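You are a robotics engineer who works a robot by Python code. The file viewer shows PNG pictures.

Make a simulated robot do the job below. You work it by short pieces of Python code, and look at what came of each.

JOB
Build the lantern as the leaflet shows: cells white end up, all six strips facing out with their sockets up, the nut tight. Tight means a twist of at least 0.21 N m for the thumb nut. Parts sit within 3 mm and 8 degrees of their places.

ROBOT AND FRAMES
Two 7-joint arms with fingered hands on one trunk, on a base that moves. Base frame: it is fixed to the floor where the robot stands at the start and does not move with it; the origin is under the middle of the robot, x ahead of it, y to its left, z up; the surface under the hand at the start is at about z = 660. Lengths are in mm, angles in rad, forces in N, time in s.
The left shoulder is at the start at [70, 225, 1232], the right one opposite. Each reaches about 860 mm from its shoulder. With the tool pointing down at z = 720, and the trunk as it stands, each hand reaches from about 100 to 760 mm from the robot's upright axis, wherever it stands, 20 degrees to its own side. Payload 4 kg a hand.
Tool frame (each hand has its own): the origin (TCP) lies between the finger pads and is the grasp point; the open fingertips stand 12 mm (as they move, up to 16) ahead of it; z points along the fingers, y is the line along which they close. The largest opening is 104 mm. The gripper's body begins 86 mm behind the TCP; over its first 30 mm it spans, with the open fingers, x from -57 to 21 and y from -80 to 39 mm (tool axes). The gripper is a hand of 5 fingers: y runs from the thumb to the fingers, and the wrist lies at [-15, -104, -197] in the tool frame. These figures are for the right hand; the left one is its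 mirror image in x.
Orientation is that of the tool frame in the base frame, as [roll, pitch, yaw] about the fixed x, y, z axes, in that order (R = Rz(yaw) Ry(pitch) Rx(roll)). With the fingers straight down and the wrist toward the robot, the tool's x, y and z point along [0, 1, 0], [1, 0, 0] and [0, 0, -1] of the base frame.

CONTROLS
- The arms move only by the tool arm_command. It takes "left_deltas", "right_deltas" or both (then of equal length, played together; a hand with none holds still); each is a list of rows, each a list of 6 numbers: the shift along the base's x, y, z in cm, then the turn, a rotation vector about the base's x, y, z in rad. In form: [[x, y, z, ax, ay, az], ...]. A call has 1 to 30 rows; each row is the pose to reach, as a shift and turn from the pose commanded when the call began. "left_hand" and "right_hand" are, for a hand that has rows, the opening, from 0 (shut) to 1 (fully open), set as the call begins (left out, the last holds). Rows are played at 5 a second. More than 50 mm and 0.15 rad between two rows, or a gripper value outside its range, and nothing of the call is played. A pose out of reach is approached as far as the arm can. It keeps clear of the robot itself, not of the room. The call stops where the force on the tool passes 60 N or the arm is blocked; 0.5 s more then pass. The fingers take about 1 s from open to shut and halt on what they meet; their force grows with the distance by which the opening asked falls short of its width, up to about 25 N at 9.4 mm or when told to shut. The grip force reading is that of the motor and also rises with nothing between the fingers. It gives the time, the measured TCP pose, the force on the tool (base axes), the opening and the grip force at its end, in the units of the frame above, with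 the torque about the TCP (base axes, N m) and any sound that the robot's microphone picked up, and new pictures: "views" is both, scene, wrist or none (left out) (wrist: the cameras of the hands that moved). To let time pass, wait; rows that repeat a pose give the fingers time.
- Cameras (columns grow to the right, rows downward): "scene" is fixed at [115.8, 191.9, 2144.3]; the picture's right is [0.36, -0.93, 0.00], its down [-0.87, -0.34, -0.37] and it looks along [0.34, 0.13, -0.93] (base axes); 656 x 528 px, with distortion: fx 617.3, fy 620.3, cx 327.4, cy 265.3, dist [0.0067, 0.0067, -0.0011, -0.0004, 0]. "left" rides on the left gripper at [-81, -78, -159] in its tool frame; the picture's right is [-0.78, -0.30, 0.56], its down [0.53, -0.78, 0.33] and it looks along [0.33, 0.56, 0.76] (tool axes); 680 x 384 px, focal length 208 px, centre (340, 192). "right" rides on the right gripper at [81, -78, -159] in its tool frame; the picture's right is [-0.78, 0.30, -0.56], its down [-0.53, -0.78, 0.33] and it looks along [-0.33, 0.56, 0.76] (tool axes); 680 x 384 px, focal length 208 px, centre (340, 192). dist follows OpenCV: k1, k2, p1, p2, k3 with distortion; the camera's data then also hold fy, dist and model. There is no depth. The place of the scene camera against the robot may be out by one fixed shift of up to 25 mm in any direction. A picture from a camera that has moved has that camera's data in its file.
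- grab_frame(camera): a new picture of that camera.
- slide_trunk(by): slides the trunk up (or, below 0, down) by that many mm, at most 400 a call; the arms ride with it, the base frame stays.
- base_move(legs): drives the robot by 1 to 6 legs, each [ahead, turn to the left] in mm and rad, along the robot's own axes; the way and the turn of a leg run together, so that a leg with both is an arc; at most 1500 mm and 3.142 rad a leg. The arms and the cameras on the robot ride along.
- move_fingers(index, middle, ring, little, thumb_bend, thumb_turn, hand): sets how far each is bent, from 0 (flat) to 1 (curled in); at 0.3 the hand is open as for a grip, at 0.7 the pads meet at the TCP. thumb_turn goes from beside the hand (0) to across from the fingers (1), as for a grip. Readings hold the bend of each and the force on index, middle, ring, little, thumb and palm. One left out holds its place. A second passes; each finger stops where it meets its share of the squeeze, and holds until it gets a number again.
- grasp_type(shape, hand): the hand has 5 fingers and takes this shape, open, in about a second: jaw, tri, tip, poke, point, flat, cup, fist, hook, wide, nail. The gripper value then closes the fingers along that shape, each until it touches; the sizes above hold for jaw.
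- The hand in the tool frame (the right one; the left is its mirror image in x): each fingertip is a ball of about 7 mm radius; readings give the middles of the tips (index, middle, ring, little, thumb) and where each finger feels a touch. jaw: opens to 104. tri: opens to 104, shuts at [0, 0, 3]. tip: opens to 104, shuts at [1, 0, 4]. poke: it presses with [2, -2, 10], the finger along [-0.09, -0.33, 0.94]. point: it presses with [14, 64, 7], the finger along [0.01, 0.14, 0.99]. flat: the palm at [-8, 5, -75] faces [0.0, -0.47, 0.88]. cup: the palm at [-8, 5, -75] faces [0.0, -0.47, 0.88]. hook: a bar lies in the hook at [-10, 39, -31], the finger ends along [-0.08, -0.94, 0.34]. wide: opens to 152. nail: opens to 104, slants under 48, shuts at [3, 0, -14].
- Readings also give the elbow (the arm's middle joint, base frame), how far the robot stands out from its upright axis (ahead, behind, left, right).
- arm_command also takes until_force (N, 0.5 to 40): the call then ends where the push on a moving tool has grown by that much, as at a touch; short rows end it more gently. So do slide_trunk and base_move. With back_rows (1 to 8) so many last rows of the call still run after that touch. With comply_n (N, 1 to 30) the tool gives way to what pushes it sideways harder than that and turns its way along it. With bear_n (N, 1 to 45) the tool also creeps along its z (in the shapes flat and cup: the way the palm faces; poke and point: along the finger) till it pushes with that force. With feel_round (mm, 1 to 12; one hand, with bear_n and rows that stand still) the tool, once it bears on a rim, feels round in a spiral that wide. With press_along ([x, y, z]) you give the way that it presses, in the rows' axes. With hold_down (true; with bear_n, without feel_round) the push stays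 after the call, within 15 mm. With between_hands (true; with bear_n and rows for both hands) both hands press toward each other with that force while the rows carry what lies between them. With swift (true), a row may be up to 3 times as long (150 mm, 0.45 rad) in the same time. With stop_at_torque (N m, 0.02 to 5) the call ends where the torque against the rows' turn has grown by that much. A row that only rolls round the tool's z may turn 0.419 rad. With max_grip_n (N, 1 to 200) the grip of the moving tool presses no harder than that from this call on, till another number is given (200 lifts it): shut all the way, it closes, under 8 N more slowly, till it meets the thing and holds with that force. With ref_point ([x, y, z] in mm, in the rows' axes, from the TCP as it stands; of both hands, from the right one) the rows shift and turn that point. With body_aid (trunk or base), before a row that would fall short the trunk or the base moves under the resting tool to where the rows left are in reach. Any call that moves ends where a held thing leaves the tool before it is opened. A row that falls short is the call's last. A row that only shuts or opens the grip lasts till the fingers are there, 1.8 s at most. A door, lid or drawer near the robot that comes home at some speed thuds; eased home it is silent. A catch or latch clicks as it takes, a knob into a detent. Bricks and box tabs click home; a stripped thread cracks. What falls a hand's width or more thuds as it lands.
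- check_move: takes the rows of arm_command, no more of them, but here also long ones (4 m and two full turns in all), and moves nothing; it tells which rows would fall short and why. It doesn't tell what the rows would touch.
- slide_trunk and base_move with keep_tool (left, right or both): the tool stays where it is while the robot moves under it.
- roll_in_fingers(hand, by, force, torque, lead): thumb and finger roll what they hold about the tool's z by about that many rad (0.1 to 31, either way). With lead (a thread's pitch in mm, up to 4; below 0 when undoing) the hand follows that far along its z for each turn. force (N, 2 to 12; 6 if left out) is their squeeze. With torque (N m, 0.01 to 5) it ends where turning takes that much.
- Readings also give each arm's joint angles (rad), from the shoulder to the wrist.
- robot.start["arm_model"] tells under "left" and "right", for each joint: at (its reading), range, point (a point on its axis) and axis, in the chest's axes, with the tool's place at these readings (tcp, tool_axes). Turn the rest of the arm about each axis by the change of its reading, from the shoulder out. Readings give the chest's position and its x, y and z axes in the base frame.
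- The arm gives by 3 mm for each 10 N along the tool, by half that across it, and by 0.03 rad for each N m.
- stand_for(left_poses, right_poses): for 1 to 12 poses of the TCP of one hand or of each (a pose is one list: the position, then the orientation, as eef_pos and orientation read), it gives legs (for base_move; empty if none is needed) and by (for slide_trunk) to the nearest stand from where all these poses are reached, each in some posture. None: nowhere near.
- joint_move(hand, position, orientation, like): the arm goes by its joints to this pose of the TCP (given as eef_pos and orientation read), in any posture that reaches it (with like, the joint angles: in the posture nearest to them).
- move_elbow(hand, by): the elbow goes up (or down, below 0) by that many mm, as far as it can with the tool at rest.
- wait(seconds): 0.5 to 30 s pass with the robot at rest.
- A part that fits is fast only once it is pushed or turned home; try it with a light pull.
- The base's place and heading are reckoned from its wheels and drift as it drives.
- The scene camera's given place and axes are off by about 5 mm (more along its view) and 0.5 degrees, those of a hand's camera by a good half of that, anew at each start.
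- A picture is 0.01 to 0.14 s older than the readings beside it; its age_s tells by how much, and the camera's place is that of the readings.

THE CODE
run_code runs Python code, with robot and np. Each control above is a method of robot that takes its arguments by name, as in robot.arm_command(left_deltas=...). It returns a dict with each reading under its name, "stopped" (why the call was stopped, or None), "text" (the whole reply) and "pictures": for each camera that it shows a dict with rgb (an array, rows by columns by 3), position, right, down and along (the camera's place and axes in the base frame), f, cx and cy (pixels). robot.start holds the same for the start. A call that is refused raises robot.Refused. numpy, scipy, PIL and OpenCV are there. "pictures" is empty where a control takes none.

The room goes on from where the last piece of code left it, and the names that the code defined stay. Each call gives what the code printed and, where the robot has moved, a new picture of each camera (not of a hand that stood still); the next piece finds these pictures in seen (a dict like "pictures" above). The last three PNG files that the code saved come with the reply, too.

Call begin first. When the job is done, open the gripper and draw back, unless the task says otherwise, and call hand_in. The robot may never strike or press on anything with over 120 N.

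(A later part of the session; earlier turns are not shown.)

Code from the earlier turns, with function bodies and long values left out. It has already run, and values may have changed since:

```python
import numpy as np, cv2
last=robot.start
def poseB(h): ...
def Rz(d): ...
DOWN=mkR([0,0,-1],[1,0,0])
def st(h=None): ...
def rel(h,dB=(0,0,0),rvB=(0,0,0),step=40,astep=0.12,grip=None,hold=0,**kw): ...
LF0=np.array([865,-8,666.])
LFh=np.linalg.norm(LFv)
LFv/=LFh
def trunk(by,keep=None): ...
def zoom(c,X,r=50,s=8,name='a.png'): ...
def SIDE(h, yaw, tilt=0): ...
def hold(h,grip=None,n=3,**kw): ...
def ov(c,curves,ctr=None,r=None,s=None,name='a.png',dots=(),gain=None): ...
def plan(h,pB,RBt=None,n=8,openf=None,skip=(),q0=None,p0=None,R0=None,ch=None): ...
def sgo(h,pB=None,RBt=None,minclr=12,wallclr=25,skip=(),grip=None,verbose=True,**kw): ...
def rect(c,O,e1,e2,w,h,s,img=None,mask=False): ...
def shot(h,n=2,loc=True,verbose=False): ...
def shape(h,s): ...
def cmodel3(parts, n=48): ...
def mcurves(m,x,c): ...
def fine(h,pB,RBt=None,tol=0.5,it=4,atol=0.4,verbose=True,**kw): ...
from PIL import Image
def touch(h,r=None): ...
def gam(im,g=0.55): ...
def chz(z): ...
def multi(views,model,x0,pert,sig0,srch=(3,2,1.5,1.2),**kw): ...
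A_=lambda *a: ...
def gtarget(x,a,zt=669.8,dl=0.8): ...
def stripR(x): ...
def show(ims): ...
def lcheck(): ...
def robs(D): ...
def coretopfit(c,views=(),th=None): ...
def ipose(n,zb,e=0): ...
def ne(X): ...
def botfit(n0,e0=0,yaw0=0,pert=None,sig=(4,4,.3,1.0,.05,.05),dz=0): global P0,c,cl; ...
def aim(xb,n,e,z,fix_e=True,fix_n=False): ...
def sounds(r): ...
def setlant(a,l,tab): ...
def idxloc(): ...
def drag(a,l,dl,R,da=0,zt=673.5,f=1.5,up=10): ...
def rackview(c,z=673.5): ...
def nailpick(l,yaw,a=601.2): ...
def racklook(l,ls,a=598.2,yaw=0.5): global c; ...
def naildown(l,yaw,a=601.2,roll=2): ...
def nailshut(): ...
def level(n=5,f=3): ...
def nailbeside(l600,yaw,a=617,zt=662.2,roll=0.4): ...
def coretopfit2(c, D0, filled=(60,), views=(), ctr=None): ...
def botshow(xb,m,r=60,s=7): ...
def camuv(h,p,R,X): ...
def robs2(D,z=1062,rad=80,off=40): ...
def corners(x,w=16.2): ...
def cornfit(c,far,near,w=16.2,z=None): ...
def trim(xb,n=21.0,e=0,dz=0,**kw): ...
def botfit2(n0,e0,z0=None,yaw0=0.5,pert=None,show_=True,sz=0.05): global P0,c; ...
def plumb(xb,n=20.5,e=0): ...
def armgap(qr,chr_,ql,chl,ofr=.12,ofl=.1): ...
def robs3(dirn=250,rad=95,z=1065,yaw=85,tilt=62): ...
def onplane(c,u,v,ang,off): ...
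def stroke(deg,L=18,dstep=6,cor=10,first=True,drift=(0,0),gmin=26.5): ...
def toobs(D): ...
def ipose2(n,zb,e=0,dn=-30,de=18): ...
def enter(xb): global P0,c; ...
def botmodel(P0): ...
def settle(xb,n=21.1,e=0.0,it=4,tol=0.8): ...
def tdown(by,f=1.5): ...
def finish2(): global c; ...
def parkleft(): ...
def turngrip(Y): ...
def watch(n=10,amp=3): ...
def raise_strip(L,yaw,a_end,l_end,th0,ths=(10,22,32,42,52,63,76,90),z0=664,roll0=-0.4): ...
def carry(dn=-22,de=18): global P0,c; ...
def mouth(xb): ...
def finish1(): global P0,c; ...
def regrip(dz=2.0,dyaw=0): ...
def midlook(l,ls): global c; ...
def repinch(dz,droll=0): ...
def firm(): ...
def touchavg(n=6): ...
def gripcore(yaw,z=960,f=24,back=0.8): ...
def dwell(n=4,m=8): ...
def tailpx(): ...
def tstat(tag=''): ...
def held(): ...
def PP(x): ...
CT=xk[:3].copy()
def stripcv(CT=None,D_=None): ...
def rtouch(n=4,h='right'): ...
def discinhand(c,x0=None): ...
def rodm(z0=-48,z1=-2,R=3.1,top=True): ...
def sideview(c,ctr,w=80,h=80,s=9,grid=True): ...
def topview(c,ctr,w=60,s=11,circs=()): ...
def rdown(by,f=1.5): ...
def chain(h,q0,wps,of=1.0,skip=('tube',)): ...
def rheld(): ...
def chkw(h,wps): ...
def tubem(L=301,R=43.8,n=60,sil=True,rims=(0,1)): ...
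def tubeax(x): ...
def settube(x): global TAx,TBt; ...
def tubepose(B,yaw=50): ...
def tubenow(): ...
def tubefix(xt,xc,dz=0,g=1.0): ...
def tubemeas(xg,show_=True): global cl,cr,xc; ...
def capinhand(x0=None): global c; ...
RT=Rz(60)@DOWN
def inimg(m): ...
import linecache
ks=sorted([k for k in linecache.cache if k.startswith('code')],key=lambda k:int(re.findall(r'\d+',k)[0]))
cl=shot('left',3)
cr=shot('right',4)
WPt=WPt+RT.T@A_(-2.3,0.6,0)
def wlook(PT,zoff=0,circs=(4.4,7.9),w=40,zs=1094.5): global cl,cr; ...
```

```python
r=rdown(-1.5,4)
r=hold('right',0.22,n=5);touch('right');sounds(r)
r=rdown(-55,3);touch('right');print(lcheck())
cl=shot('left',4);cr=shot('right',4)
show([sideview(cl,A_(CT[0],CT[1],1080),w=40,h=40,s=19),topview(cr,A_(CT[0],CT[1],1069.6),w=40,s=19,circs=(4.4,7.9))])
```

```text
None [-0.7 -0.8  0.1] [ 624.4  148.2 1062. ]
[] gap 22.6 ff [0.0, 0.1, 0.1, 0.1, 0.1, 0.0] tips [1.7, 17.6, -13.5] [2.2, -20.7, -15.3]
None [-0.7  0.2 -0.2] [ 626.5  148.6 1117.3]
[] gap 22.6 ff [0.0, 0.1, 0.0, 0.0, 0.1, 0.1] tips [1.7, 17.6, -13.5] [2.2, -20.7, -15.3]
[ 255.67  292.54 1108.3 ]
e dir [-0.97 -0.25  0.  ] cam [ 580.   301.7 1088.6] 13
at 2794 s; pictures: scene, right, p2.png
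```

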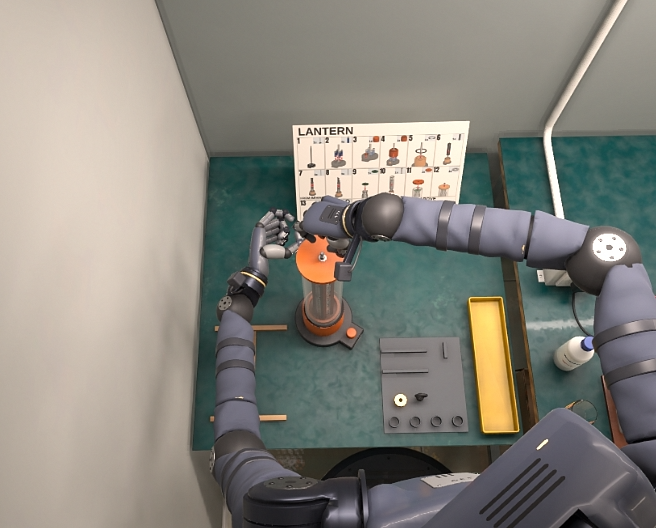

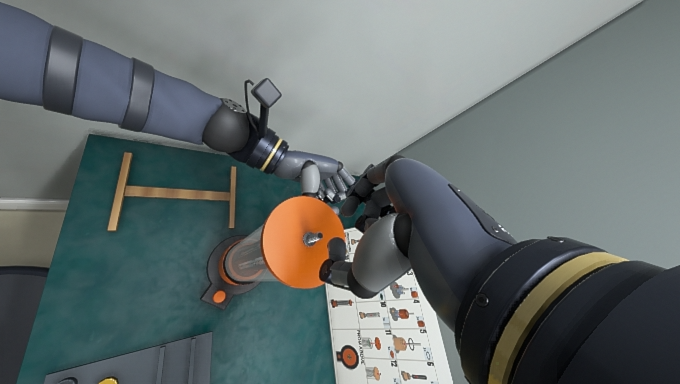

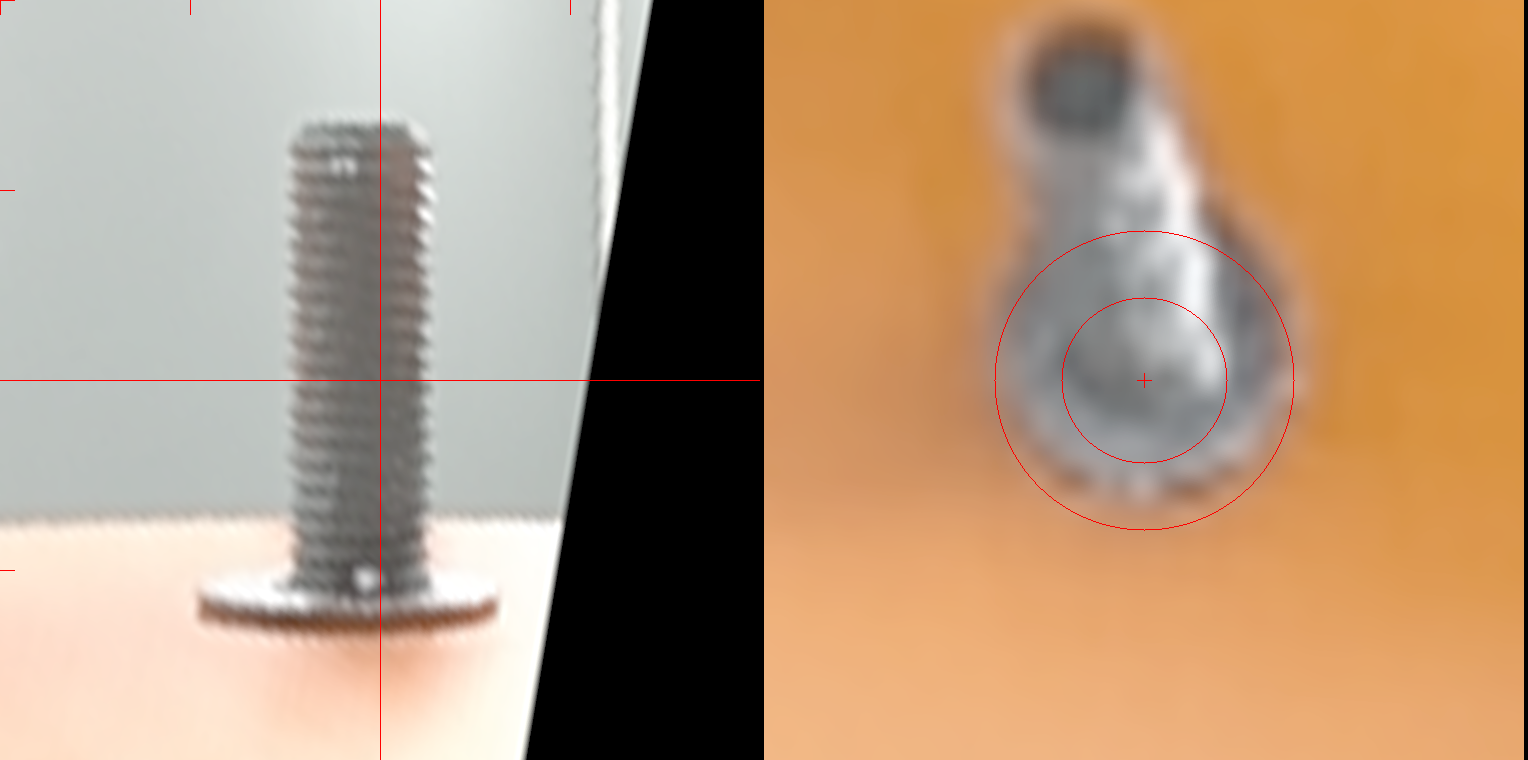

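```python
import os
print(os.getcwd());print([(f,Image.open(f).size) for f in sorted(os.listdir('.')) if f.endswith('.png')])
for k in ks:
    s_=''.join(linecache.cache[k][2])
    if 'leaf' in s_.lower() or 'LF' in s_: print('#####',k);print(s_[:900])
```

```text
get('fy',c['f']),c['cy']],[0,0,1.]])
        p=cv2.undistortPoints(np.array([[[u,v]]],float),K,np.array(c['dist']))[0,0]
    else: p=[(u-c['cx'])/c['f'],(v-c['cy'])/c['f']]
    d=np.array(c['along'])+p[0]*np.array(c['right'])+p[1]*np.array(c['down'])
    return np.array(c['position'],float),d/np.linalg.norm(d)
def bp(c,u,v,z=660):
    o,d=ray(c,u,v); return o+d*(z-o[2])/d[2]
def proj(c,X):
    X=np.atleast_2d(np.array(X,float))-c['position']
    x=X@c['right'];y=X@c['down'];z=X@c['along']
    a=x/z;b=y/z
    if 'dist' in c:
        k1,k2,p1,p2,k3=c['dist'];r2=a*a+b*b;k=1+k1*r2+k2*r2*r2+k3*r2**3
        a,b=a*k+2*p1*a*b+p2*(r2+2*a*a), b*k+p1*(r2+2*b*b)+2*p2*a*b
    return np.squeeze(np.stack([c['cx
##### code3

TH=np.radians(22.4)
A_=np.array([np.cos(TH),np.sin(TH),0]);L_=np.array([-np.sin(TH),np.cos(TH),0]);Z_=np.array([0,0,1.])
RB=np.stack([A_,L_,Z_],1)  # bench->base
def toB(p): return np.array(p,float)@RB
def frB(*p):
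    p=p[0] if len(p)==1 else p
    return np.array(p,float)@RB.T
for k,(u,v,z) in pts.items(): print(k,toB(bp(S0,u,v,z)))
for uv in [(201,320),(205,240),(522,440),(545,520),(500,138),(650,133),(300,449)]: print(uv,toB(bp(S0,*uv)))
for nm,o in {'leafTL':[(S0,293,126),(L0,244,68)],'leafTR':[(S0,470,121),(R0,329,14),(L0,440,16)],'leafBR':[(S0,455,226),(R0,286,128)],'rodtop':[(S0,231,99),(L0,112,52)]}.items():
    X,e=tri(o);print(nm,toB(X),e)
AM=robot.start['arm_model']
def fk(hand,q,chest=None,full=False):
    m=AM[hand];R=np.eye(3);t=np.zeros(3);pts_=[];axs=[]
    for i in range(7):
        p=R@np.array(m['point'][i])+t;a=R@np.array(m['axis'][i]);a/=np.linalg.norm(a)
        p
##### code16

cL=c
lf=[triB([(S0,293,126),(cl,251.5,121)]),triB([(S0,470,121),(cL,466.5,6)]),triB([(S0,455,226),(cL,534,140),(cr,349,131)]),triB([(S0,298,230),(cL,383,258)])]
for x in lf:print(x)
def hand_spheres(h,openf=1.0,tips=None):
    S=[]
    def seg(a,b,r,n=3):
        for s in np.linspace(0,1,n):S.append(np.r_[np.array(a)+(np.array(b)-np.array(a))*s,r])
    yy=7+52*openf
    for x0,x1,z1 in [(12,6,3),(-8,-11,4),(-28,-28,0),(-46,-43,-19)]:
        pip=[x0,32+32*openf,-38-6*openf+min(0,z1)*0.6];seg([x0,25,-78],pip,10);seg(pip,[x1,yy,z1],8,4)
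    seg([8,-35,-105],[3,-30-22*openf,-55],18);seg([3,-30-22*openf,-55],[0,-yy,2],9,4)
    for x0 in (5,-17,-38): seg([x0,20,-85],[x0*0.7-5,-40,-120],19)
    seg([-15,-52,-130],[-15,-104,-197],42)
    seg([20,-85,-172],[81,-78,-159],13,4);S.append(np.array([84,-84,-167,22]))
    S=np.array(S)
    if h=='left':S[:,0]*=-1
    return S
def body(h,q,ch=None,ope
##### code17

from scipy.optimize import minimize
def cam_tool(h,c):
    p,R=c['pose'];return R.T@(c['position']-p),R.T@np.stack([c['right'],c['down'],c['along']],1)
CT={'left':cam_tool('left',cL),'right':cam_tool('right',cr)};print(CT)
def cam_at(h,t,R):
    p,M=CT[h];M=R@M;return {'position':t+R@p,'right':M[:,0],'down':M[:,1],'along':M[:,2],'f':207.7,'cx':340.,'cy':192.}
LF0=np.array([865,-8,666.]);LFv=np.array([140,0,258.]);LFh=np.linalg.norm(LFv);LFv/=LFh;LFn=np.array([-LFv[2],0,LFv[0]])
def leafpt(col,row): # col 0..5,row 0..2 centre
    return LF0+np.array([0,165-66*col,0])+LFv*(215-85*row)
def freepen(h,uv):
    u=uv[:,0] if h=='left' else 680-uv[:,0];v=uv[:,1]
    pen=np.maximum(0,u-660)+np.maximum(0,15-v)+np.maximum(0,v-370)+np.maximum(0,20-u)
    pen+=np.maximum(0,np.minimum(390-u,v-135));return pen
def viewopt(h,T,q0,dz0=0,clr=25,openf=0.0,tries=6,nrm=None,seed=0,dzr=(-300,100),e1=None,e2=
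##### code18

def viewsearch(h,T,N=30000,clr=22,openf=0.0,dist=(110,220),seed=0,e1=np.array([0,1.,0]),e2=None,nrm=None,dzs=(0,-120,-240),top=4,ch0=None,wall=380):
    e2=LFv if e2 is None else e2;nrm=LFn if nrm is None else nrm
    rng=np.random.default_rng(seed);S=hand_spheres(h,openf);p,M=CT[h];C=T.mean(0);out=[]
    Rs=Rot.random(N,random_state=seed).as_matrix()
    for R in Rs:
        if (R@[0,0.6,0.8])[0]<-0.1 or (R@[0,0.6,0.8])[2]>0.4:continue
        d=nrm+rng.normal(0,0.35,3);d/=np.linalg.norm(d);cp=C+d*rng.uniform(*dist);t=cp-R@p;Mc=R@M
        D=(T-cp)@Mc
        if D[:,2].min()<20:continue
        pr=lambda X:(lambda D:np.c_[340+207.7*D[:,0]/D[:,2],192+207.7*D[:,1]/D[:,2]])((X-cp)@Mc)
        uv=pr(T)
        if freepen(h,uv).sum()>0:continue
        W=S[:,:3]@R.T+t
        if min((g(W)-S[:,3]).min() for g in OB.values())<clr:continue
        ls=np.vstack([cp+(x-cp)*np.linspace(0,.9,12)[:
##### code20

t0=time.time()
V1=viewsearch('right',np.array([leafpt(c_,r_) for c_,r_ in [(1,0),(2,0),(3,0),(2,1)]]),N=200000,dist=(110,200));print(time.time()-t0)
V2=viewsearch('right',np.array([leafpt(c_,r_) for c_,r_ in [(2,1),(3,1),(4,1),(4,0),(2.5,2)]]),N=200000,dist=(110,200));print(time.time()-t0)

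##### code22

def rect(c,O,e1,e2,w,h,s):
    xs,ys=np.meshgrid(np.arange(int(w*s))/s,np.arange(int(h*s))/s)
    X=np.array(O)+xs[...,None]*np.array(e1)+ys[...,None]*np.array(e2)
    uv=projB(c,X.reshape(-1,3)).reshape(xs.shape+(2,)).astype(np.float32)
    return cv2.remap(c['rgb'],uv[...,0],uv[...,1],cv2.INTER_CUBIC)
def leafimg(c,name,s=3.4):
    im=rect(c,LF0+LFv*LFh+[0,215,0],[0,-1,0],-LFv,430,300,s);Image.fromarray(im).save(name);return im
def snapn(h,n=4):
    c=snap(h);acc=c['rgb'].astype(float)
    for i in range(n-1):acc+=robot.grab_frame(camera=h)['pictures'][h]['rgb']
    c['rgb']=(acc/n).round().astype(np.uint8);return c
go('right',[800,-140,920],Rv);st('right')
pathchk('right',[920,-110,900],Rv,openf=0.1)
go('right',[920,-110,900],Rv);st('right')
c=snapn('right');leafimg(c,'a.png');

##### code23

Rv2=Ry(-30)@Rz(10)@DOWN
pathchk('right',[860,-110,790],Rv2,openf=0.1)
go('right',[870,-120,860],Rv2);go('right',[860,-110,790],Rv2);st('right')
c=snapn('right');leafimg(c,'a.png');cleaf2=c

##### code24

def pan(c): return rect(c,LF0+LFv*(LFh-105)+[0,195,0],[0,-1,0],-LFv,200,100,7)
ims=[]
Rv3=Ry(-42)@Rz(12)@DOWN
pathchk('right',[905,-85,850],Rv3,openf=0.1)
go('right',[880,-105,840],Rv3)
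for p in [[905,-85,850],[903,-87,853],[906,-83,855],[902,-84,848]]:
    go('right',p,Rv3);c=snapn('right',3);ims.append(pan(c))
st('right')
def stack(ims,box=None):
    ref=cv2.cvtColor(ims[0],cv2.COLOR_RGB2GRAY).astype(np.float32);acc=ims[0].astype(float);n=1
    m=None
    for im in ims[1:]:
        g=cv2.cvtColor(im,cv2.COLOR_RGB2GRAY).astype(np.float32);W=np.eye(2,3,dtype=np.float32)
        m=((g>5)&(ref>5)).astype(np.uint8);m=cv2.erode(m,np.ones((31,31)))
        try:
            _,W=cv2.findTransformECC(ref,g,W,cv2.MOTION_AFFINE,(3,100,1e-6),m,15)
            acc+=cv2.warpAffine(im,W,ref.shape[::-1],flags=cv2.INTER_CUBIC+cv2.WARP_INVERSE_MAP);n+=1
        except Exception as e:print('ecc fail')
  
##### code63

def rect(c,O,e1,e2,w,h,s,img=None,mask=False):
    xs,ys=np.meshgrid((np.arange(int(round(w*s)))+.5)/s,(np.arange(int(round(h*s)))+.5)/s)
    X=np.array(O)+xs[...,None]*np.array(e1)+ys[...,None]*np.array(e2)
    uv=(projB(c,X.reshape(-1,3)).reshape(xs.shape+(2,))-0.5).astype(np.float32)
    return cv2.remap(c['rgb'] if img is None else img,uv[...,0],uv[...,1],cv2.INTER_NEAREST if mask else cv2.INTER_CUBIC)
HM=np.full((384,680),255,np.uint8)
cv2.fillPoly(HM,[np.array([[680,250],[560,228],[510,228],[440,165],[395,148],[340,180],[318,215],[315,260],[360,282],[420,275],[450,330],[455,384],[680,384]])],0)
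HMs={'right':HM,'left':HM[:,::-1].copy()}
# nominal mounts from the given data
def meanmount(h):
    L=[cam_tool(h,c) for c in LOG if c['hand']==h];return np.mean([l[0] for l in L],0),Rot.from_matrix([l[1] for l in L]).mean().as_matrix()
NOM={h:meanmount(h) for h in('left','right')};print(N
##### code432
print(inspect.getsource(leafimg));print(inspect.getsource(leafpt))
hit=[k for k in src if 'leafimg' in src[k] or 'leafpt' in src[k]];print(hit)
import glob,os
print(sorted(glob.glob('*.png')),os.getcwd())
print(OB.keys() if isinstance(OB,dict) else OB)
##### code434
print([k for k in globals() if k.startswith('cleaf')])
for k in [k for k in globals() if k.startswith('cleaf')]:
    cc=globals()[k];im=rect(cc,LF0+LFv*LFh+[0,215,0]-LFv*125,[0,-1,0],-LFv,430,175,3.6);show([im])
at 2794 s; pictures: none, as the robot has not moved
```

```python
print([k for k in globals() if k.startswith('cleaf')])
print([f for f in sorted(os.listdir('.')) if f.endswith('.png')])
for k in [k for k in globals() if k.startswith('cleaf')]:
    cc=globals()[k];im=rect(cc,LF0+LFv*LFh+[0,215,0]-LFv*190,[0,-1,0],-LFv,230,110,6.5);show([im])
```

```text
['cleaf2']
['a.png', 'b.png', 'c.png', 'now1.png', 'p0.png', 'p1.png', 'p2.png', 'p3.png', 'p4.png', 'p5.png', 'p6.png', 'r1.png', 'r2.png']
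at 2794 s; pictures: p3.png
```

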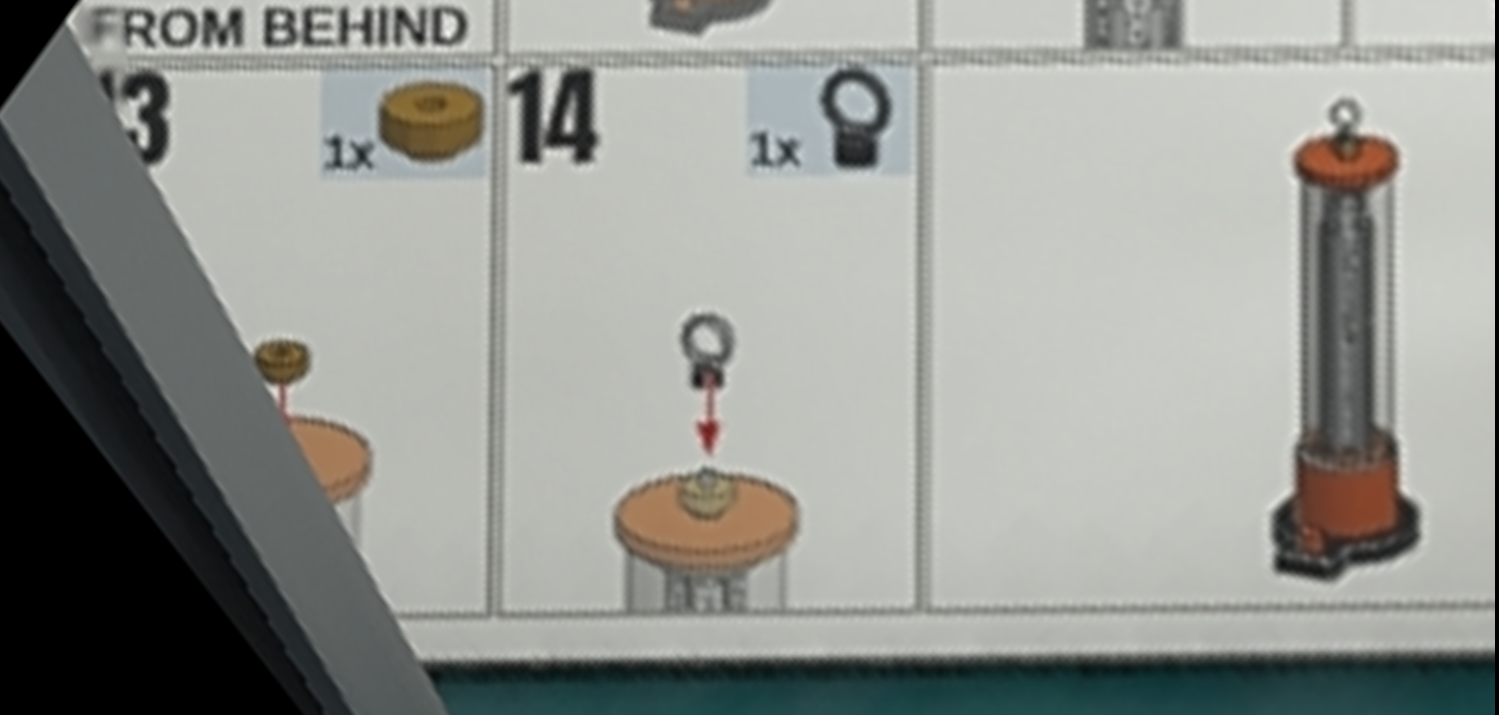

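```python
sgo('right',A_(560,-20,1135),RT,step=30,skip=('rod',))
shape('right','tip');hold('right',0.42,n=4,max_grip_n=8);print(last['right_fingertips'],last['right_finger_gap'])
sgo('left',A_(705,250,1010),SIDE('left',-55,0),step=20,astep=0.1,wallclr=20,minclr=18)
sgo('left',A_(640,315,1000),SIDE('left',-25,5),step=30,astep=0.1,wallclr=20);parkleft()
sgo('right',A_(470,-120,1020),Rz(20)@DOWN,step=35)
trunk(1230-last['chest position'][2],'left');print(lcheck());st('right')
for yw in(15,0,-15,-30,-45):print(yw);chkw('right',[(A_(440,-60,800),Rz(yw)@DOWN),(A_(412,-31,680),Rz(yw)@DOWN)])
```

```text
right [ 559.3  -22.2 1134.8] elb [ 443. -411. 1409.] [(121, 'capl', 6), (131, 'core', 6)]
[[-0.1, 29.1, 4.2], [-9.3, -2.9, -47.0], [-25.6, -6.6, -54.4], [-35.4, -7.3, -61.6], [-0.1, -30.7, 3.5]] 45.0
left [ 705.8  251.4 1011. ] elb [ 218.  301. 1104.] [(60, 'wall', 65), (63, 'core', 34)]
left [637.6 315.  998.9] elb [ 130.  205. 1079.] [(68, 'wall', 41), (98, 'core', 34)]
left [569.3 339.1 850.3] elb [ 122.  263. 1086.] plan [ 119.  250. 1083.] [(67, 'wall', 2, 1.0), (93, 'capl', 51, 1.0)]
right [ 469.3 -117.7 1018.4] elb [ 381. -469. 1294.] [(203, 'capl', 2), (210, 'core', 2)]
trunk None 1234.7
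[111.18 303.86 929.1 ]
right B [ 469.22 -117.79  846.1 ] z [0.004, 0.005, -1.0] y [0.939, 0.343, 0.006] F [-0.14 -0.59 -0.3 ] T [-0.03, -0.01, -0.01] gap 45.0 gf 0.1 ff [0.1, 0.0, 0.0, 0.1, 0.0, 0.0] elb [ 378.18 -464.35 1119.5 ] q [1.14, 0.74, -1.88, 2.26, 0.27, -1.22, 1.48]
15
5 every row is in reach
0
5 every row is in reach
-15
7 every row is in reach
-30
8 every row is in reach
-45
9 every row is in reach
at 2808 s; pictures: scene, right, left
```

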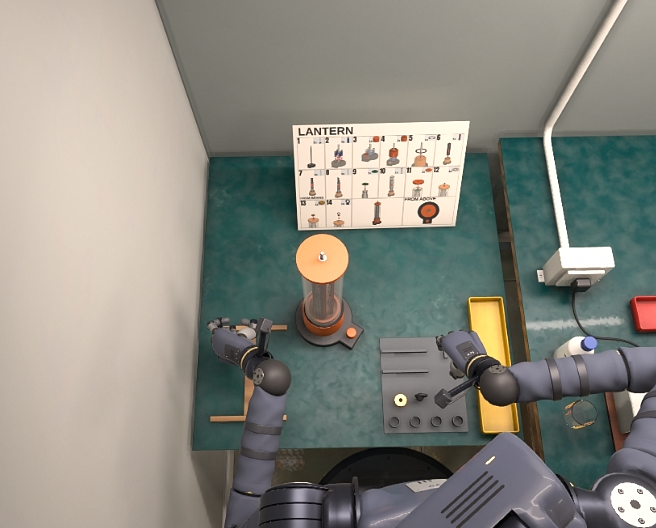

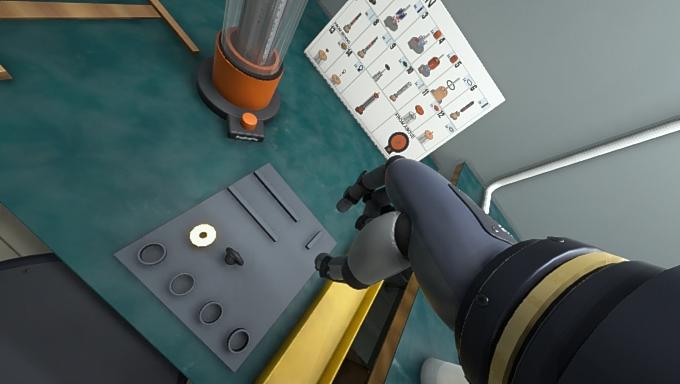

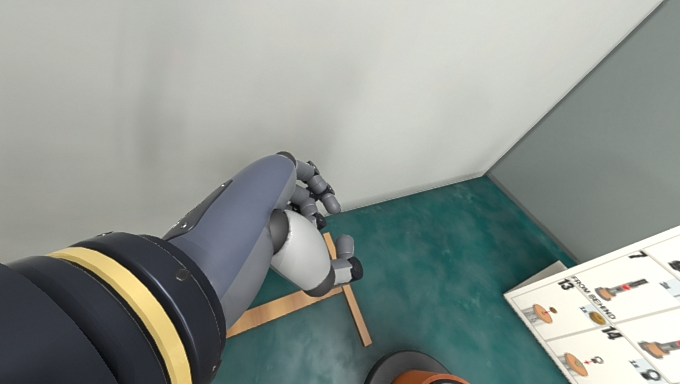

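```python
RN=Rz(0)@DOWN
sgo('right',A_(440,-60,800),RN,step=25,astep=0.1)
sgo('right',A_(440,-55,735),RN,step=15,until_force=3);st('right')
c=shot('right',5)
NUT=cmodel3([(0,14.2,0),(0,4.0,0)],n=48)
xn=multi([c],NUT,[412.6,-31.3,680.2,0,0],[(0,0),(1,0),(-1,0),(0,1),(0,-1)],[2,2,.1,.1,.1],srch=(2,1.5))
show([topview(c,A_(xn[0],xn[1],680.2),w=50,s=15,circs=(4,14.4)),gam(zoom(c,A_(415,-55,680),r=55,s=7,name=None))])
```

```text
right [439.3 -60.5 801.2] elb [ 392. -377. 1040.] [(115, 'bottle', 64), (119, 'psu', 64)]
right [438.6 -54.9 732.3] elb [ 375. -365. 1015.] [(62, 'table', 6), (103, 'bottle', 64)]
right B [438.58 -54.87 732.3 ] z [-0.001, -0.0, -1.0] y [1.0, 0.003, -0.001] F [ 0.83 -0.34 -0.1 ] T [0.01, -0.0, 0.0] gap 45.0 gf 0.1 ff [0.0, 0.0, 0.0, 0.0, 0.0, 0.1] elb [ 375.4  -364.56 1015.  ] q [0.83, 0.38, -1.88, 1.91, 0.06, -1.49, 1.85]
best [412.12 -31.32 680.23  -0.02  -0.02] score 61 of 96
at 2813 s; pictures: scene, right, p4.png
```

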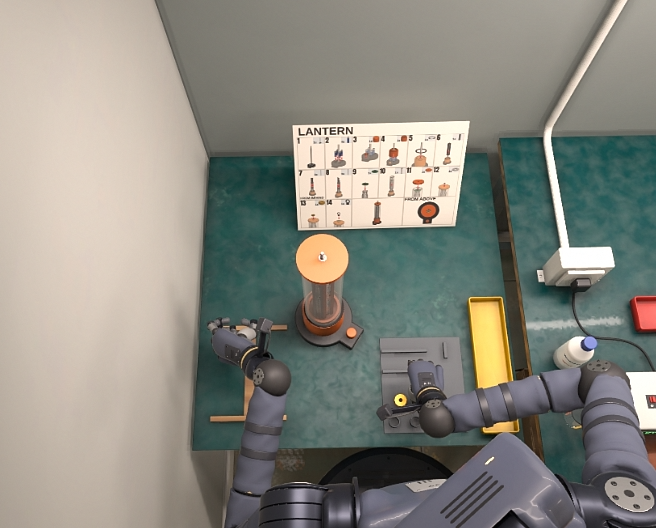

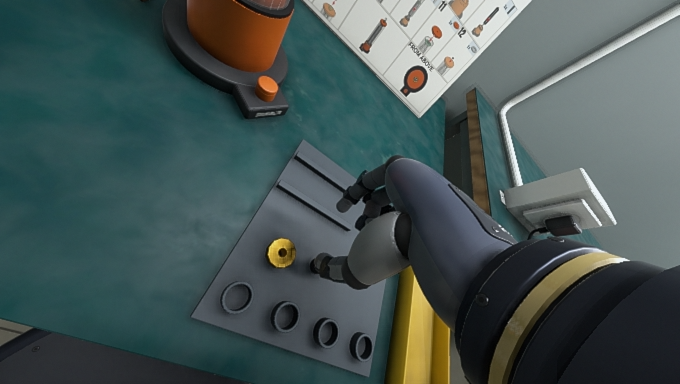

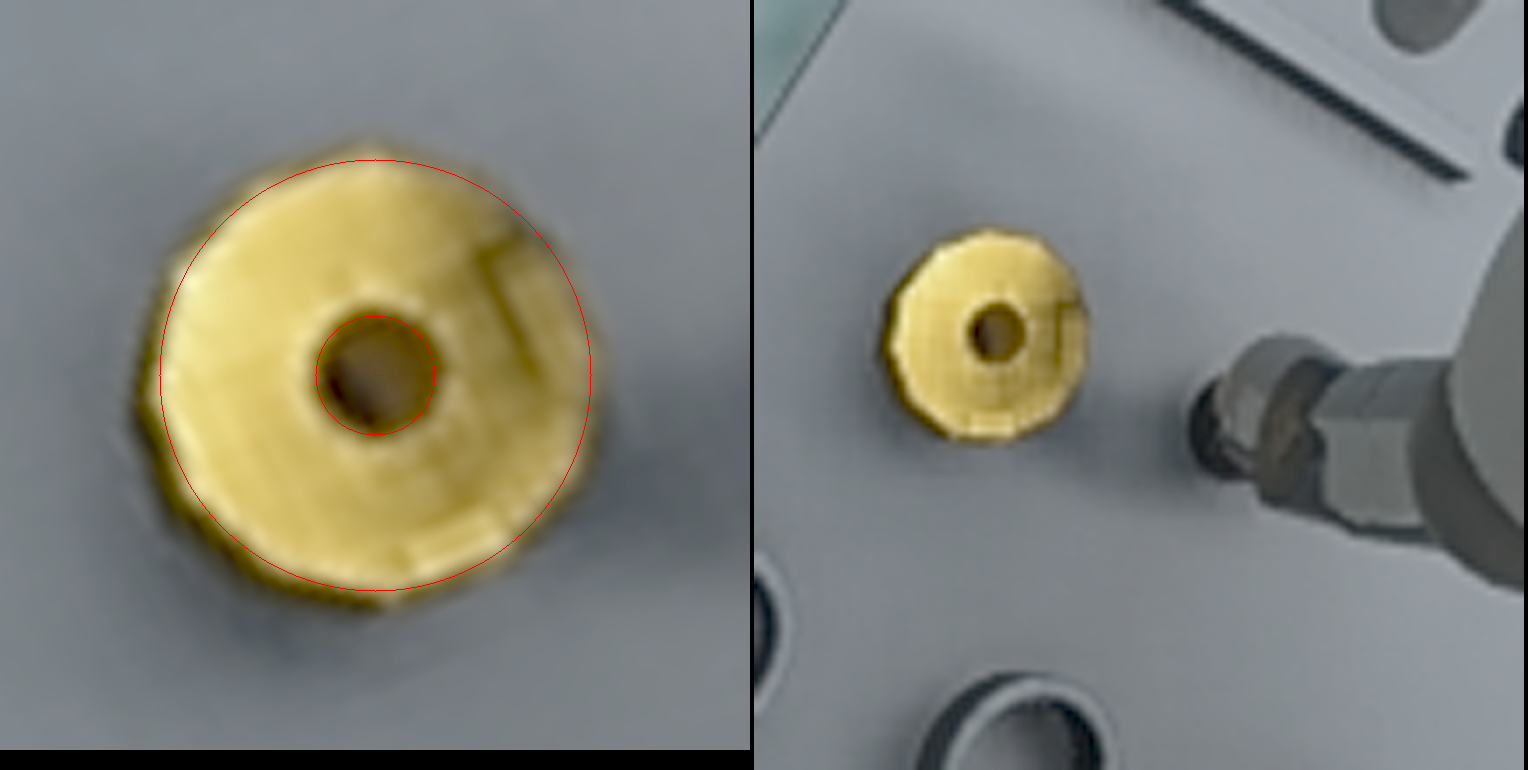

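```python
RN=Rz(63)@DOWN
chkw('right',[(A_(430,-45,750),Rz(30)@DOWN),(A_(412,-31,740),RN),(A_(412,-31,680),RN)])
sgo('right',A_(415,-33,745),RN,step=15,astep=0.08,until_force=4);st('right')
hold('right',0.37,n=3);print(last['right_fingertips'],last['right_finger_gap'])
T=np.array(last['right_fingertips']);NPt=(T[0]+T[4])/2;print(NPt)
G=A_(412.2,-31.3,676.4)-RN@NPt
sgo('right',G+[0,0,22],RN,step=10,skip=('table',),until_force=3)
c=fine('right',G+[0,0,16],RN,tol=0.5,until_force=3)
c=shot('right',4)
xn=multi([c],NUT,[412.2,-31.3,680.2,0,0],[(0,0),(1,0),(-1,0),(0,1),(0,-1)],[2,2,.1,.1,.1],srch=(2,1.5));p,R=c['tool'];print((R.T@(xn[:3]-p)).round(1))
show([ov(c,mcurves(NUT,xn,c),ctr=xn[:3],r=55,s=7,name=None,gain=0.8)])
```

```text
8 every row is in reach
right [418.6 -31.9 744. ] elb [ 431. -381. 1116.] [(73, 'table', 6), (141, 'btn', 6)]
right B [418.62 -31.93 744.  ] z [-0.006, -0.007, -1.0] y [0.456, 0.89, -0.009] F [ 0.11 -0.26  0.1 ] T [-0.02, 0.01, -0.04] gap 45.0 gf 0.1 ff [0.0, 0.0, 0.0, 0.0, 0.0, 0.1] elb [ 431.09 -381.13 1116.1 ] q [1.22, 0.43, -2.22, 1.95, 0.17, -0.64, 1.23]
[[0.2, 25.7, 3.7], [-8.9, -4.5, -47.3], [-25.6, -6.6, -54.4], [-35.9, -8.5, -61.6], [0.1, -27.2, 3.3]] 38.1
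[ 0.15 -0.75  3.5 ]
right [409.8 -30.5 703.7] elb [ 417. -382. 1078.] [(126, 'bottle', 57), (137, 'btn', 23)]
 fine [ 2.65  0.35 -7.9 ] [-0.33  0.29 -0.02] 25
 fine [-0.68  0.33 -0.43] [ 0.18 -0.24 -0.12] 24
 fine [ 0.45 -0.35 -0.05] [-0.3   0.27 -0.06] 25
 fine [-1.07  1.01 -0.1 ] [ 0.18 -0.24 -0.09] 24
 fine [ 1.33 -0.2   0.17] [ 0.25  0.2  -0.06] 24
best [411.72 -32.03 680.2    0.    -0.  ] score 41 of 96
[-0.9 -1.2 15.6]
at 2822 s; pictures: scene, right, p5.png
```

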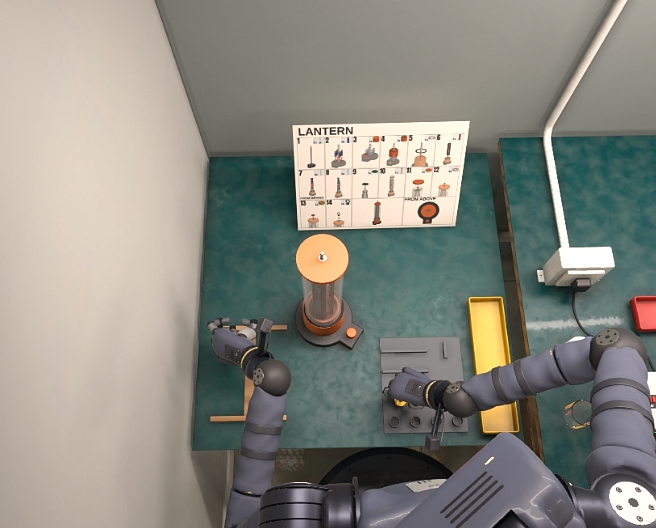

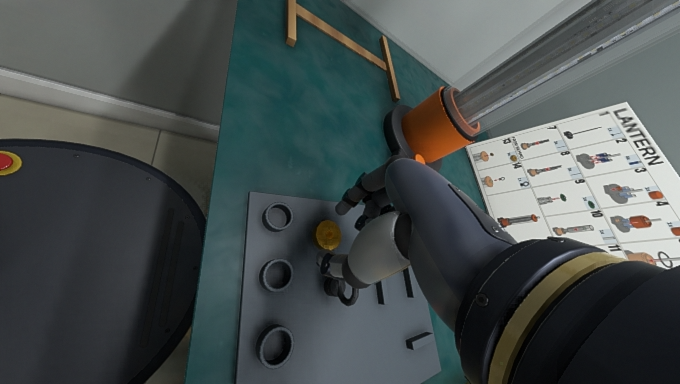

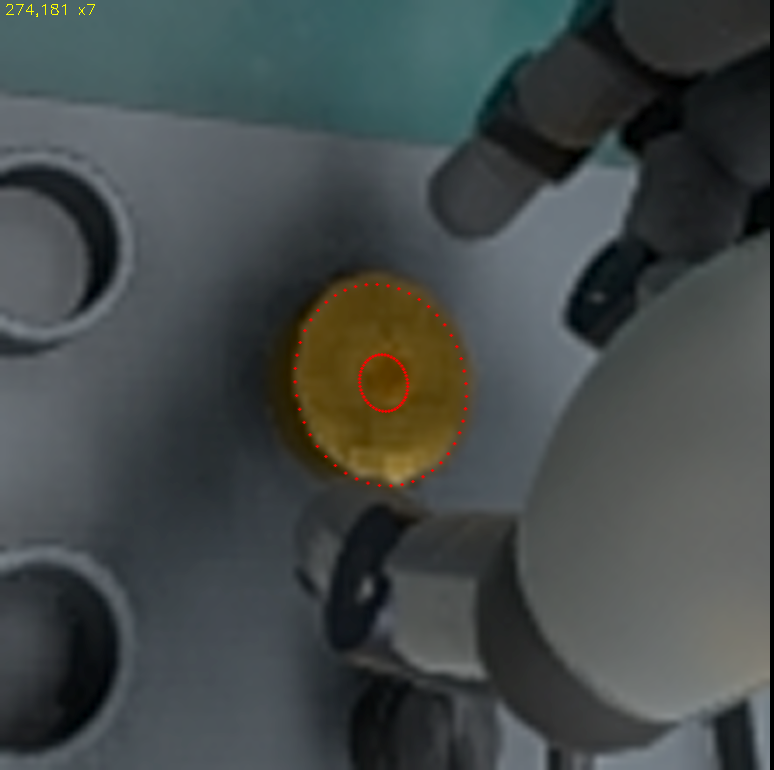

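```python
rel('right',[0.8,-0.15,0],hold=2,until_force=3)
r=rdown(15.5,2.5);touch('right');st('right')
c=shot('right',4);p,R=c['tool'];print(p.round(1),(R.T@(A_(412.2,-31.3,680.2)-p)).round(1))
show([topview(c,p+R@A_(0.15,-0.75,(R.T@(A_(412.2,-31.3,680.2)-p))[2]),w=70,s=11,circs=(4,15))])
```

```text
None [0.3 0.2 0.3] [412.3 -29.6 679.9]
[] gap 37.9 ff [0.1, 0.0, 0.1, 0.0, 0.0, 0.1] tips [0.2, 25.7, 3.7] [0.1, -27.2, 3.3]
right B [412.35 -29.56 679.9 ] z [0.004, -0.004, -1.0] y [0.452, 0.892, -0.002] F [0.3 0.2 0.3] T [-0.02, -0.0, 0.03] gap 37.9 gf 0.0 ff [0.1, 0.0, 0.1, 0.0, 0.0, 0.1] elb [ 416.72 -375.32 1059.5 ] q [1.08, 0.4, -2.2, 1.8, 0.05, -0.6, 1.24]
[412.1 -30.1 680.1] [-0.6 -1.  -0.1]
at 2825 s; pictures: scene, right, p6.png
```

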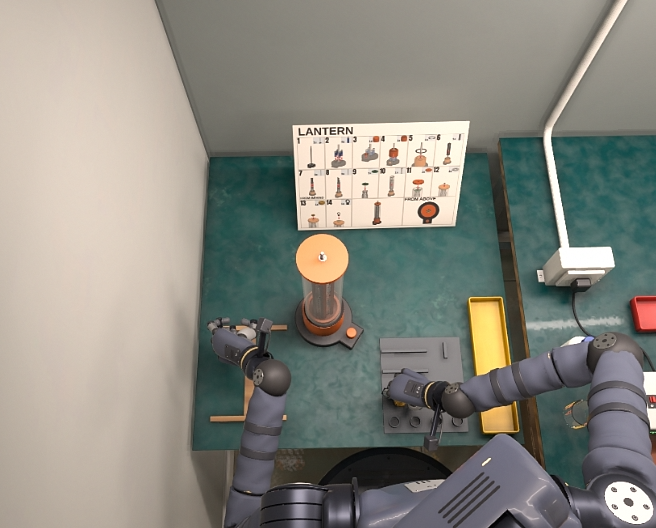

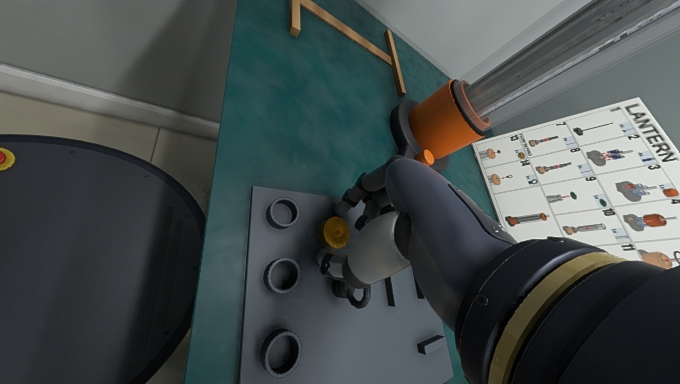

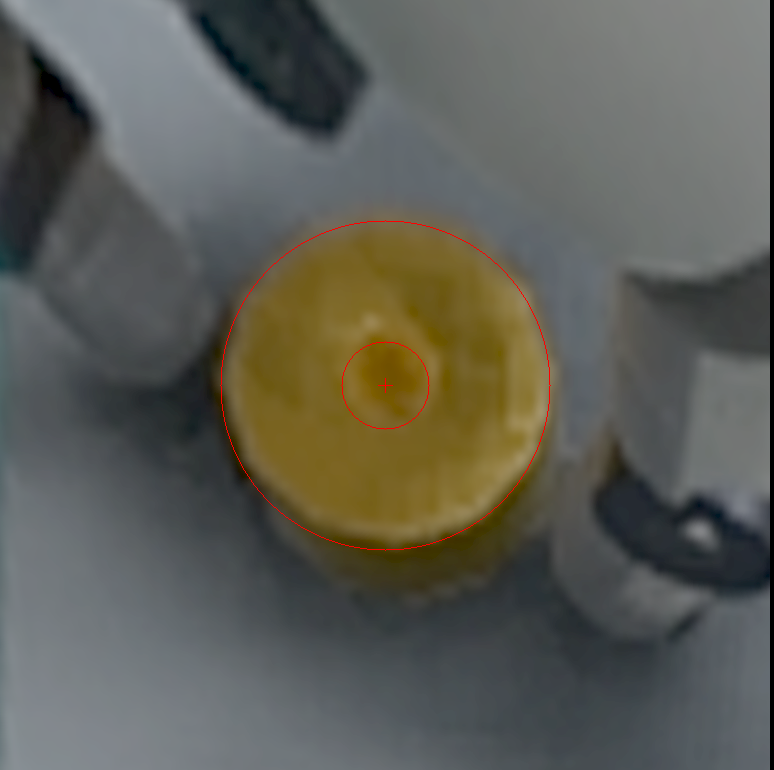

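```python
rel('right',[0.5,-0.25,0],hold=2,until_force=3)
r=hold('right',0.0,n=8,max_grip_n=8);st('right');rtouch(3);print(last['right_fingertips'])
r=rdown(-15,6);rtouch(3)
def nutinhand():
    global c
    c=shot('right',4,loc=False);p,R=c['tool']
    show([topview(c,p+R@A_(0,-0.75,0),w=50,s=15,circs=(4,15))])
nutinhand()
```

```text
right B [413.95 -29.36 679.1 ] z [0.004, -0.004, -1.0] y [0.452, 0.892, -0.002] F [ 0.08  0.18 -0.2 ] T [-0.01, 0.02, 0.02] gap 22.2 gf 7.8 ff [7.1, 0.0, 0.0, 0.1, 7.1, 0.1] elb [ 419.57 -374.44 1061.4 ] q [1.08, 0.4, -2.2, 1.8, 0.05, -0.59, 1.24]
[[-0.3, 12.6, 4.0], [0.6, -15.2, 2.9]] 22.2 8.4 [7.0, 0.0, 0.0, 0.0, 7.1, 0.0]
[[1.3, 16.9, 4.1], [-8.5, -2.4, -58.3], [-25.6, -5.2, -65.3], [-36.6, -5.4, -71.0], [0.0, -20.4, 3.4]]
None [0.1 0.3 0.2] [412.8 -29.5 695.3]
[[0.1, 13.4, 3.6], [0.7, -15.0, 2.7]] 22.2 8.3 [7.2, 0.0, 0.1, 0.0, 7.1, 0.0]
at 2832 s; pictures: scene, right, p0.png
```

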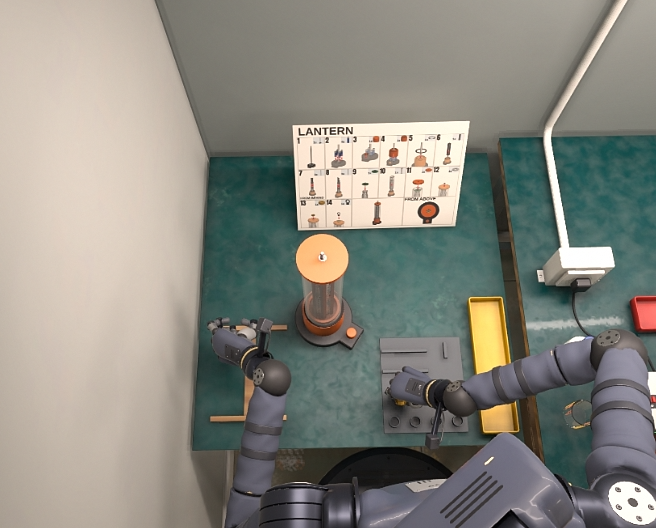

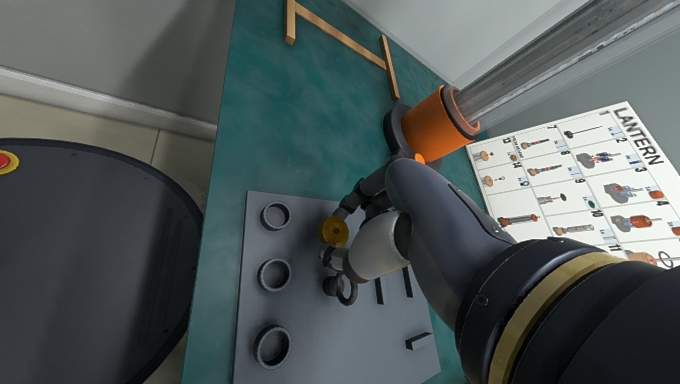

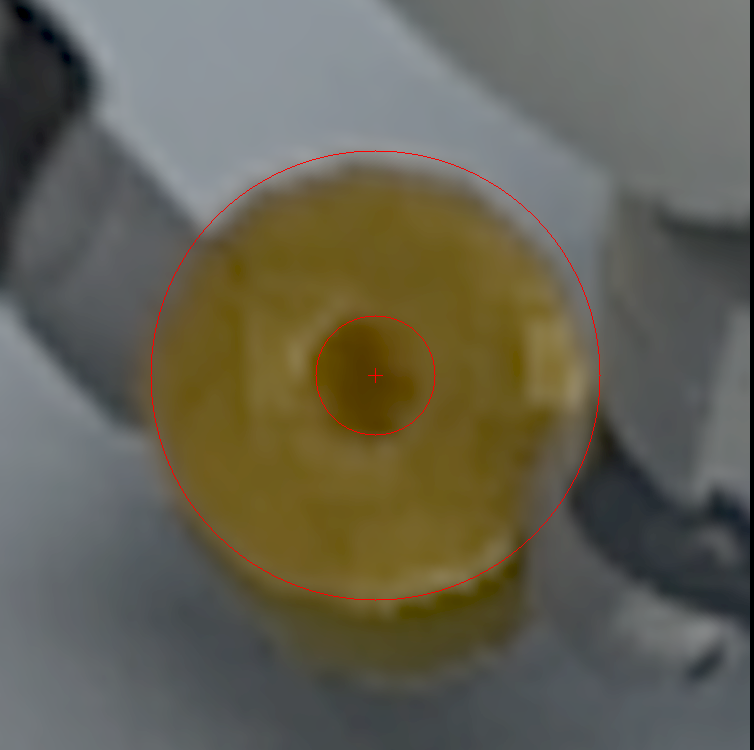

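```python
r=rel('right',[0,0,60],step=12);rheld()
sgo('right',A_(520,-70,900),Rz(55)@DOWN,step=20,astep=0.05);rheld()
trunk(1380-last['chest position'][2],'left');rtouch(2);print(lcheck())
sgo('right',A_(560,-30,1140),RT,step=15,astep=0.05,skip=('rod',));rheld()
sgo('left',A_(640,315,1010),SIDE('left',-25,5),step=30,astep=0.1,wallclr=20);print(lcheck())
sgo('left',A_(705,245,1012),SIDE('left',-55,0),step=25,astep=0.1,wallclr=20);print(lcheck())
LVP3=(A_(724,184,1010),SIDE('left',-69,0))
print(plan('left',*LVP3,skip=())[3][:3],plan('left',*LVP3,skip=())[2])
rtouch(2)
```

```text
right [518.5 -69.3 899.8] elb [ 439. -415. 1277.] [(145, 'core', 2), (164, 'capl', 35)]
trunk None 1381.8
[[0.4, 11.9, 4.0], [-0.4, -14.8, 3.3]] 24.4 8.0 [7.8, 0.0, 0.0, 0.1, 7.8, 0.1]
[ 114.27  273.82 1059.7 ]
right [ 561.8  -29.4 1140.5] elb [ 437. -392. 1485.] [(129, 'capl', 6), (139, 'core', 6)]
left [ 638.9  313.1 1010.5] elb [ 113.  233. 1052.] [(71, 'wall', 41), (94, 'core', 34)]
[ 113.26  232.81 1051.9 ]
left [ 704.7  245.6 1011.7] elb [ 211.  317. 1081.] [(57, 'core', 34), (66, 'capl', 34)]
[ 211.19  316.61 1080.6 ]
[(29, 'core', 30, 1.0), (42, 'capl', 30, 1.0), (67, 'rod', 30, 1.0)] [ 262.76  316.45 1096.88]
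[[0.2, 11.4, 3.8], [0.5, -15.4, 3.2]] 24.5 8.1 [7.7, 0.0, 0.0, 0.0, 7.7, 0.0]
at 2847 s; pictures: scene, right, left
```

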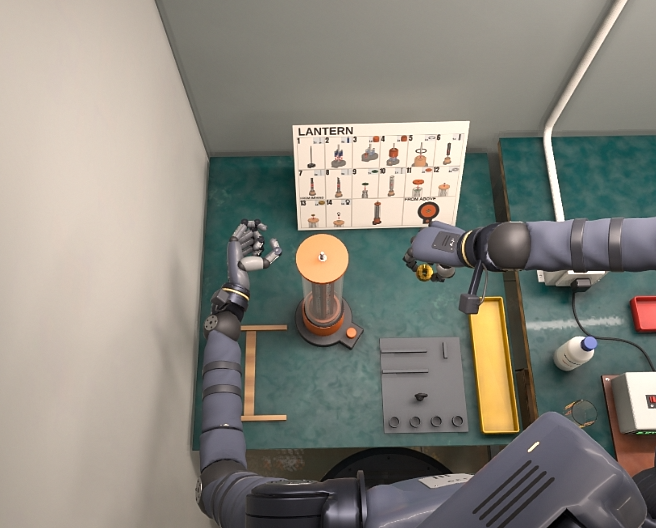

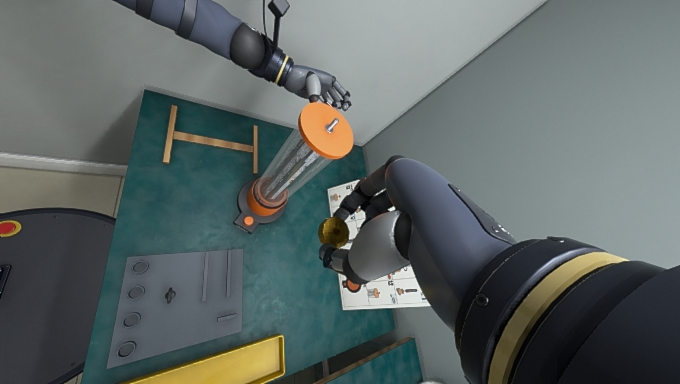

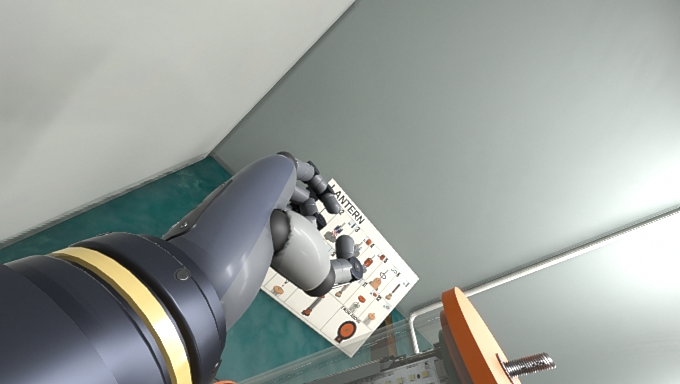

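```python
sgo('left',*LVP3,step=15,astep=0.08,wallclr=20,minclr=18,until_force=4);print(lcheck());rtouch(3);print(last['right_fingertips'])
nutinhand()
sgo('right',A_(612,75,1135),RT,step=15,astep=0.05,skip=('rod',));rheld()
cl=shot('left',3);p,R=poseB('right')
show([sideview(cl,p,w=90,h=70,s=10)])
```

```text
left [ 725.5  183.6 1011.1] elb [ 262.  314. 1097.] [(29, 'core', 30), (41, 'capl', 30)]
[ 262.26  313.52 1097.3 ]
[[-0.4, 12.0, 3.8], [0.3, -16.3, 3.3]] 24.5 7.8 [7.7, 0.0, 0.0, 0.0, 7.7, 0.0]
[[-0.3, 16.7, 4.0], [-7.2, -3.2, -59.2], [-25.6, -5.2, -65.3], [-36.6, -5.4, -71.0], [0.0, -20.4, 3.4]]
right [ 611.5   75.2 1133.4] elb [ 472. -295. 1443.] [(54, 'capl', 6), (64, 'core', 6)]
e dir [-1.   -0.08  0.  ] cam [ 593.6  305.  1089.8] 4
at 2854 s; pictures: scene, right, left, p1.png, p2.png
```

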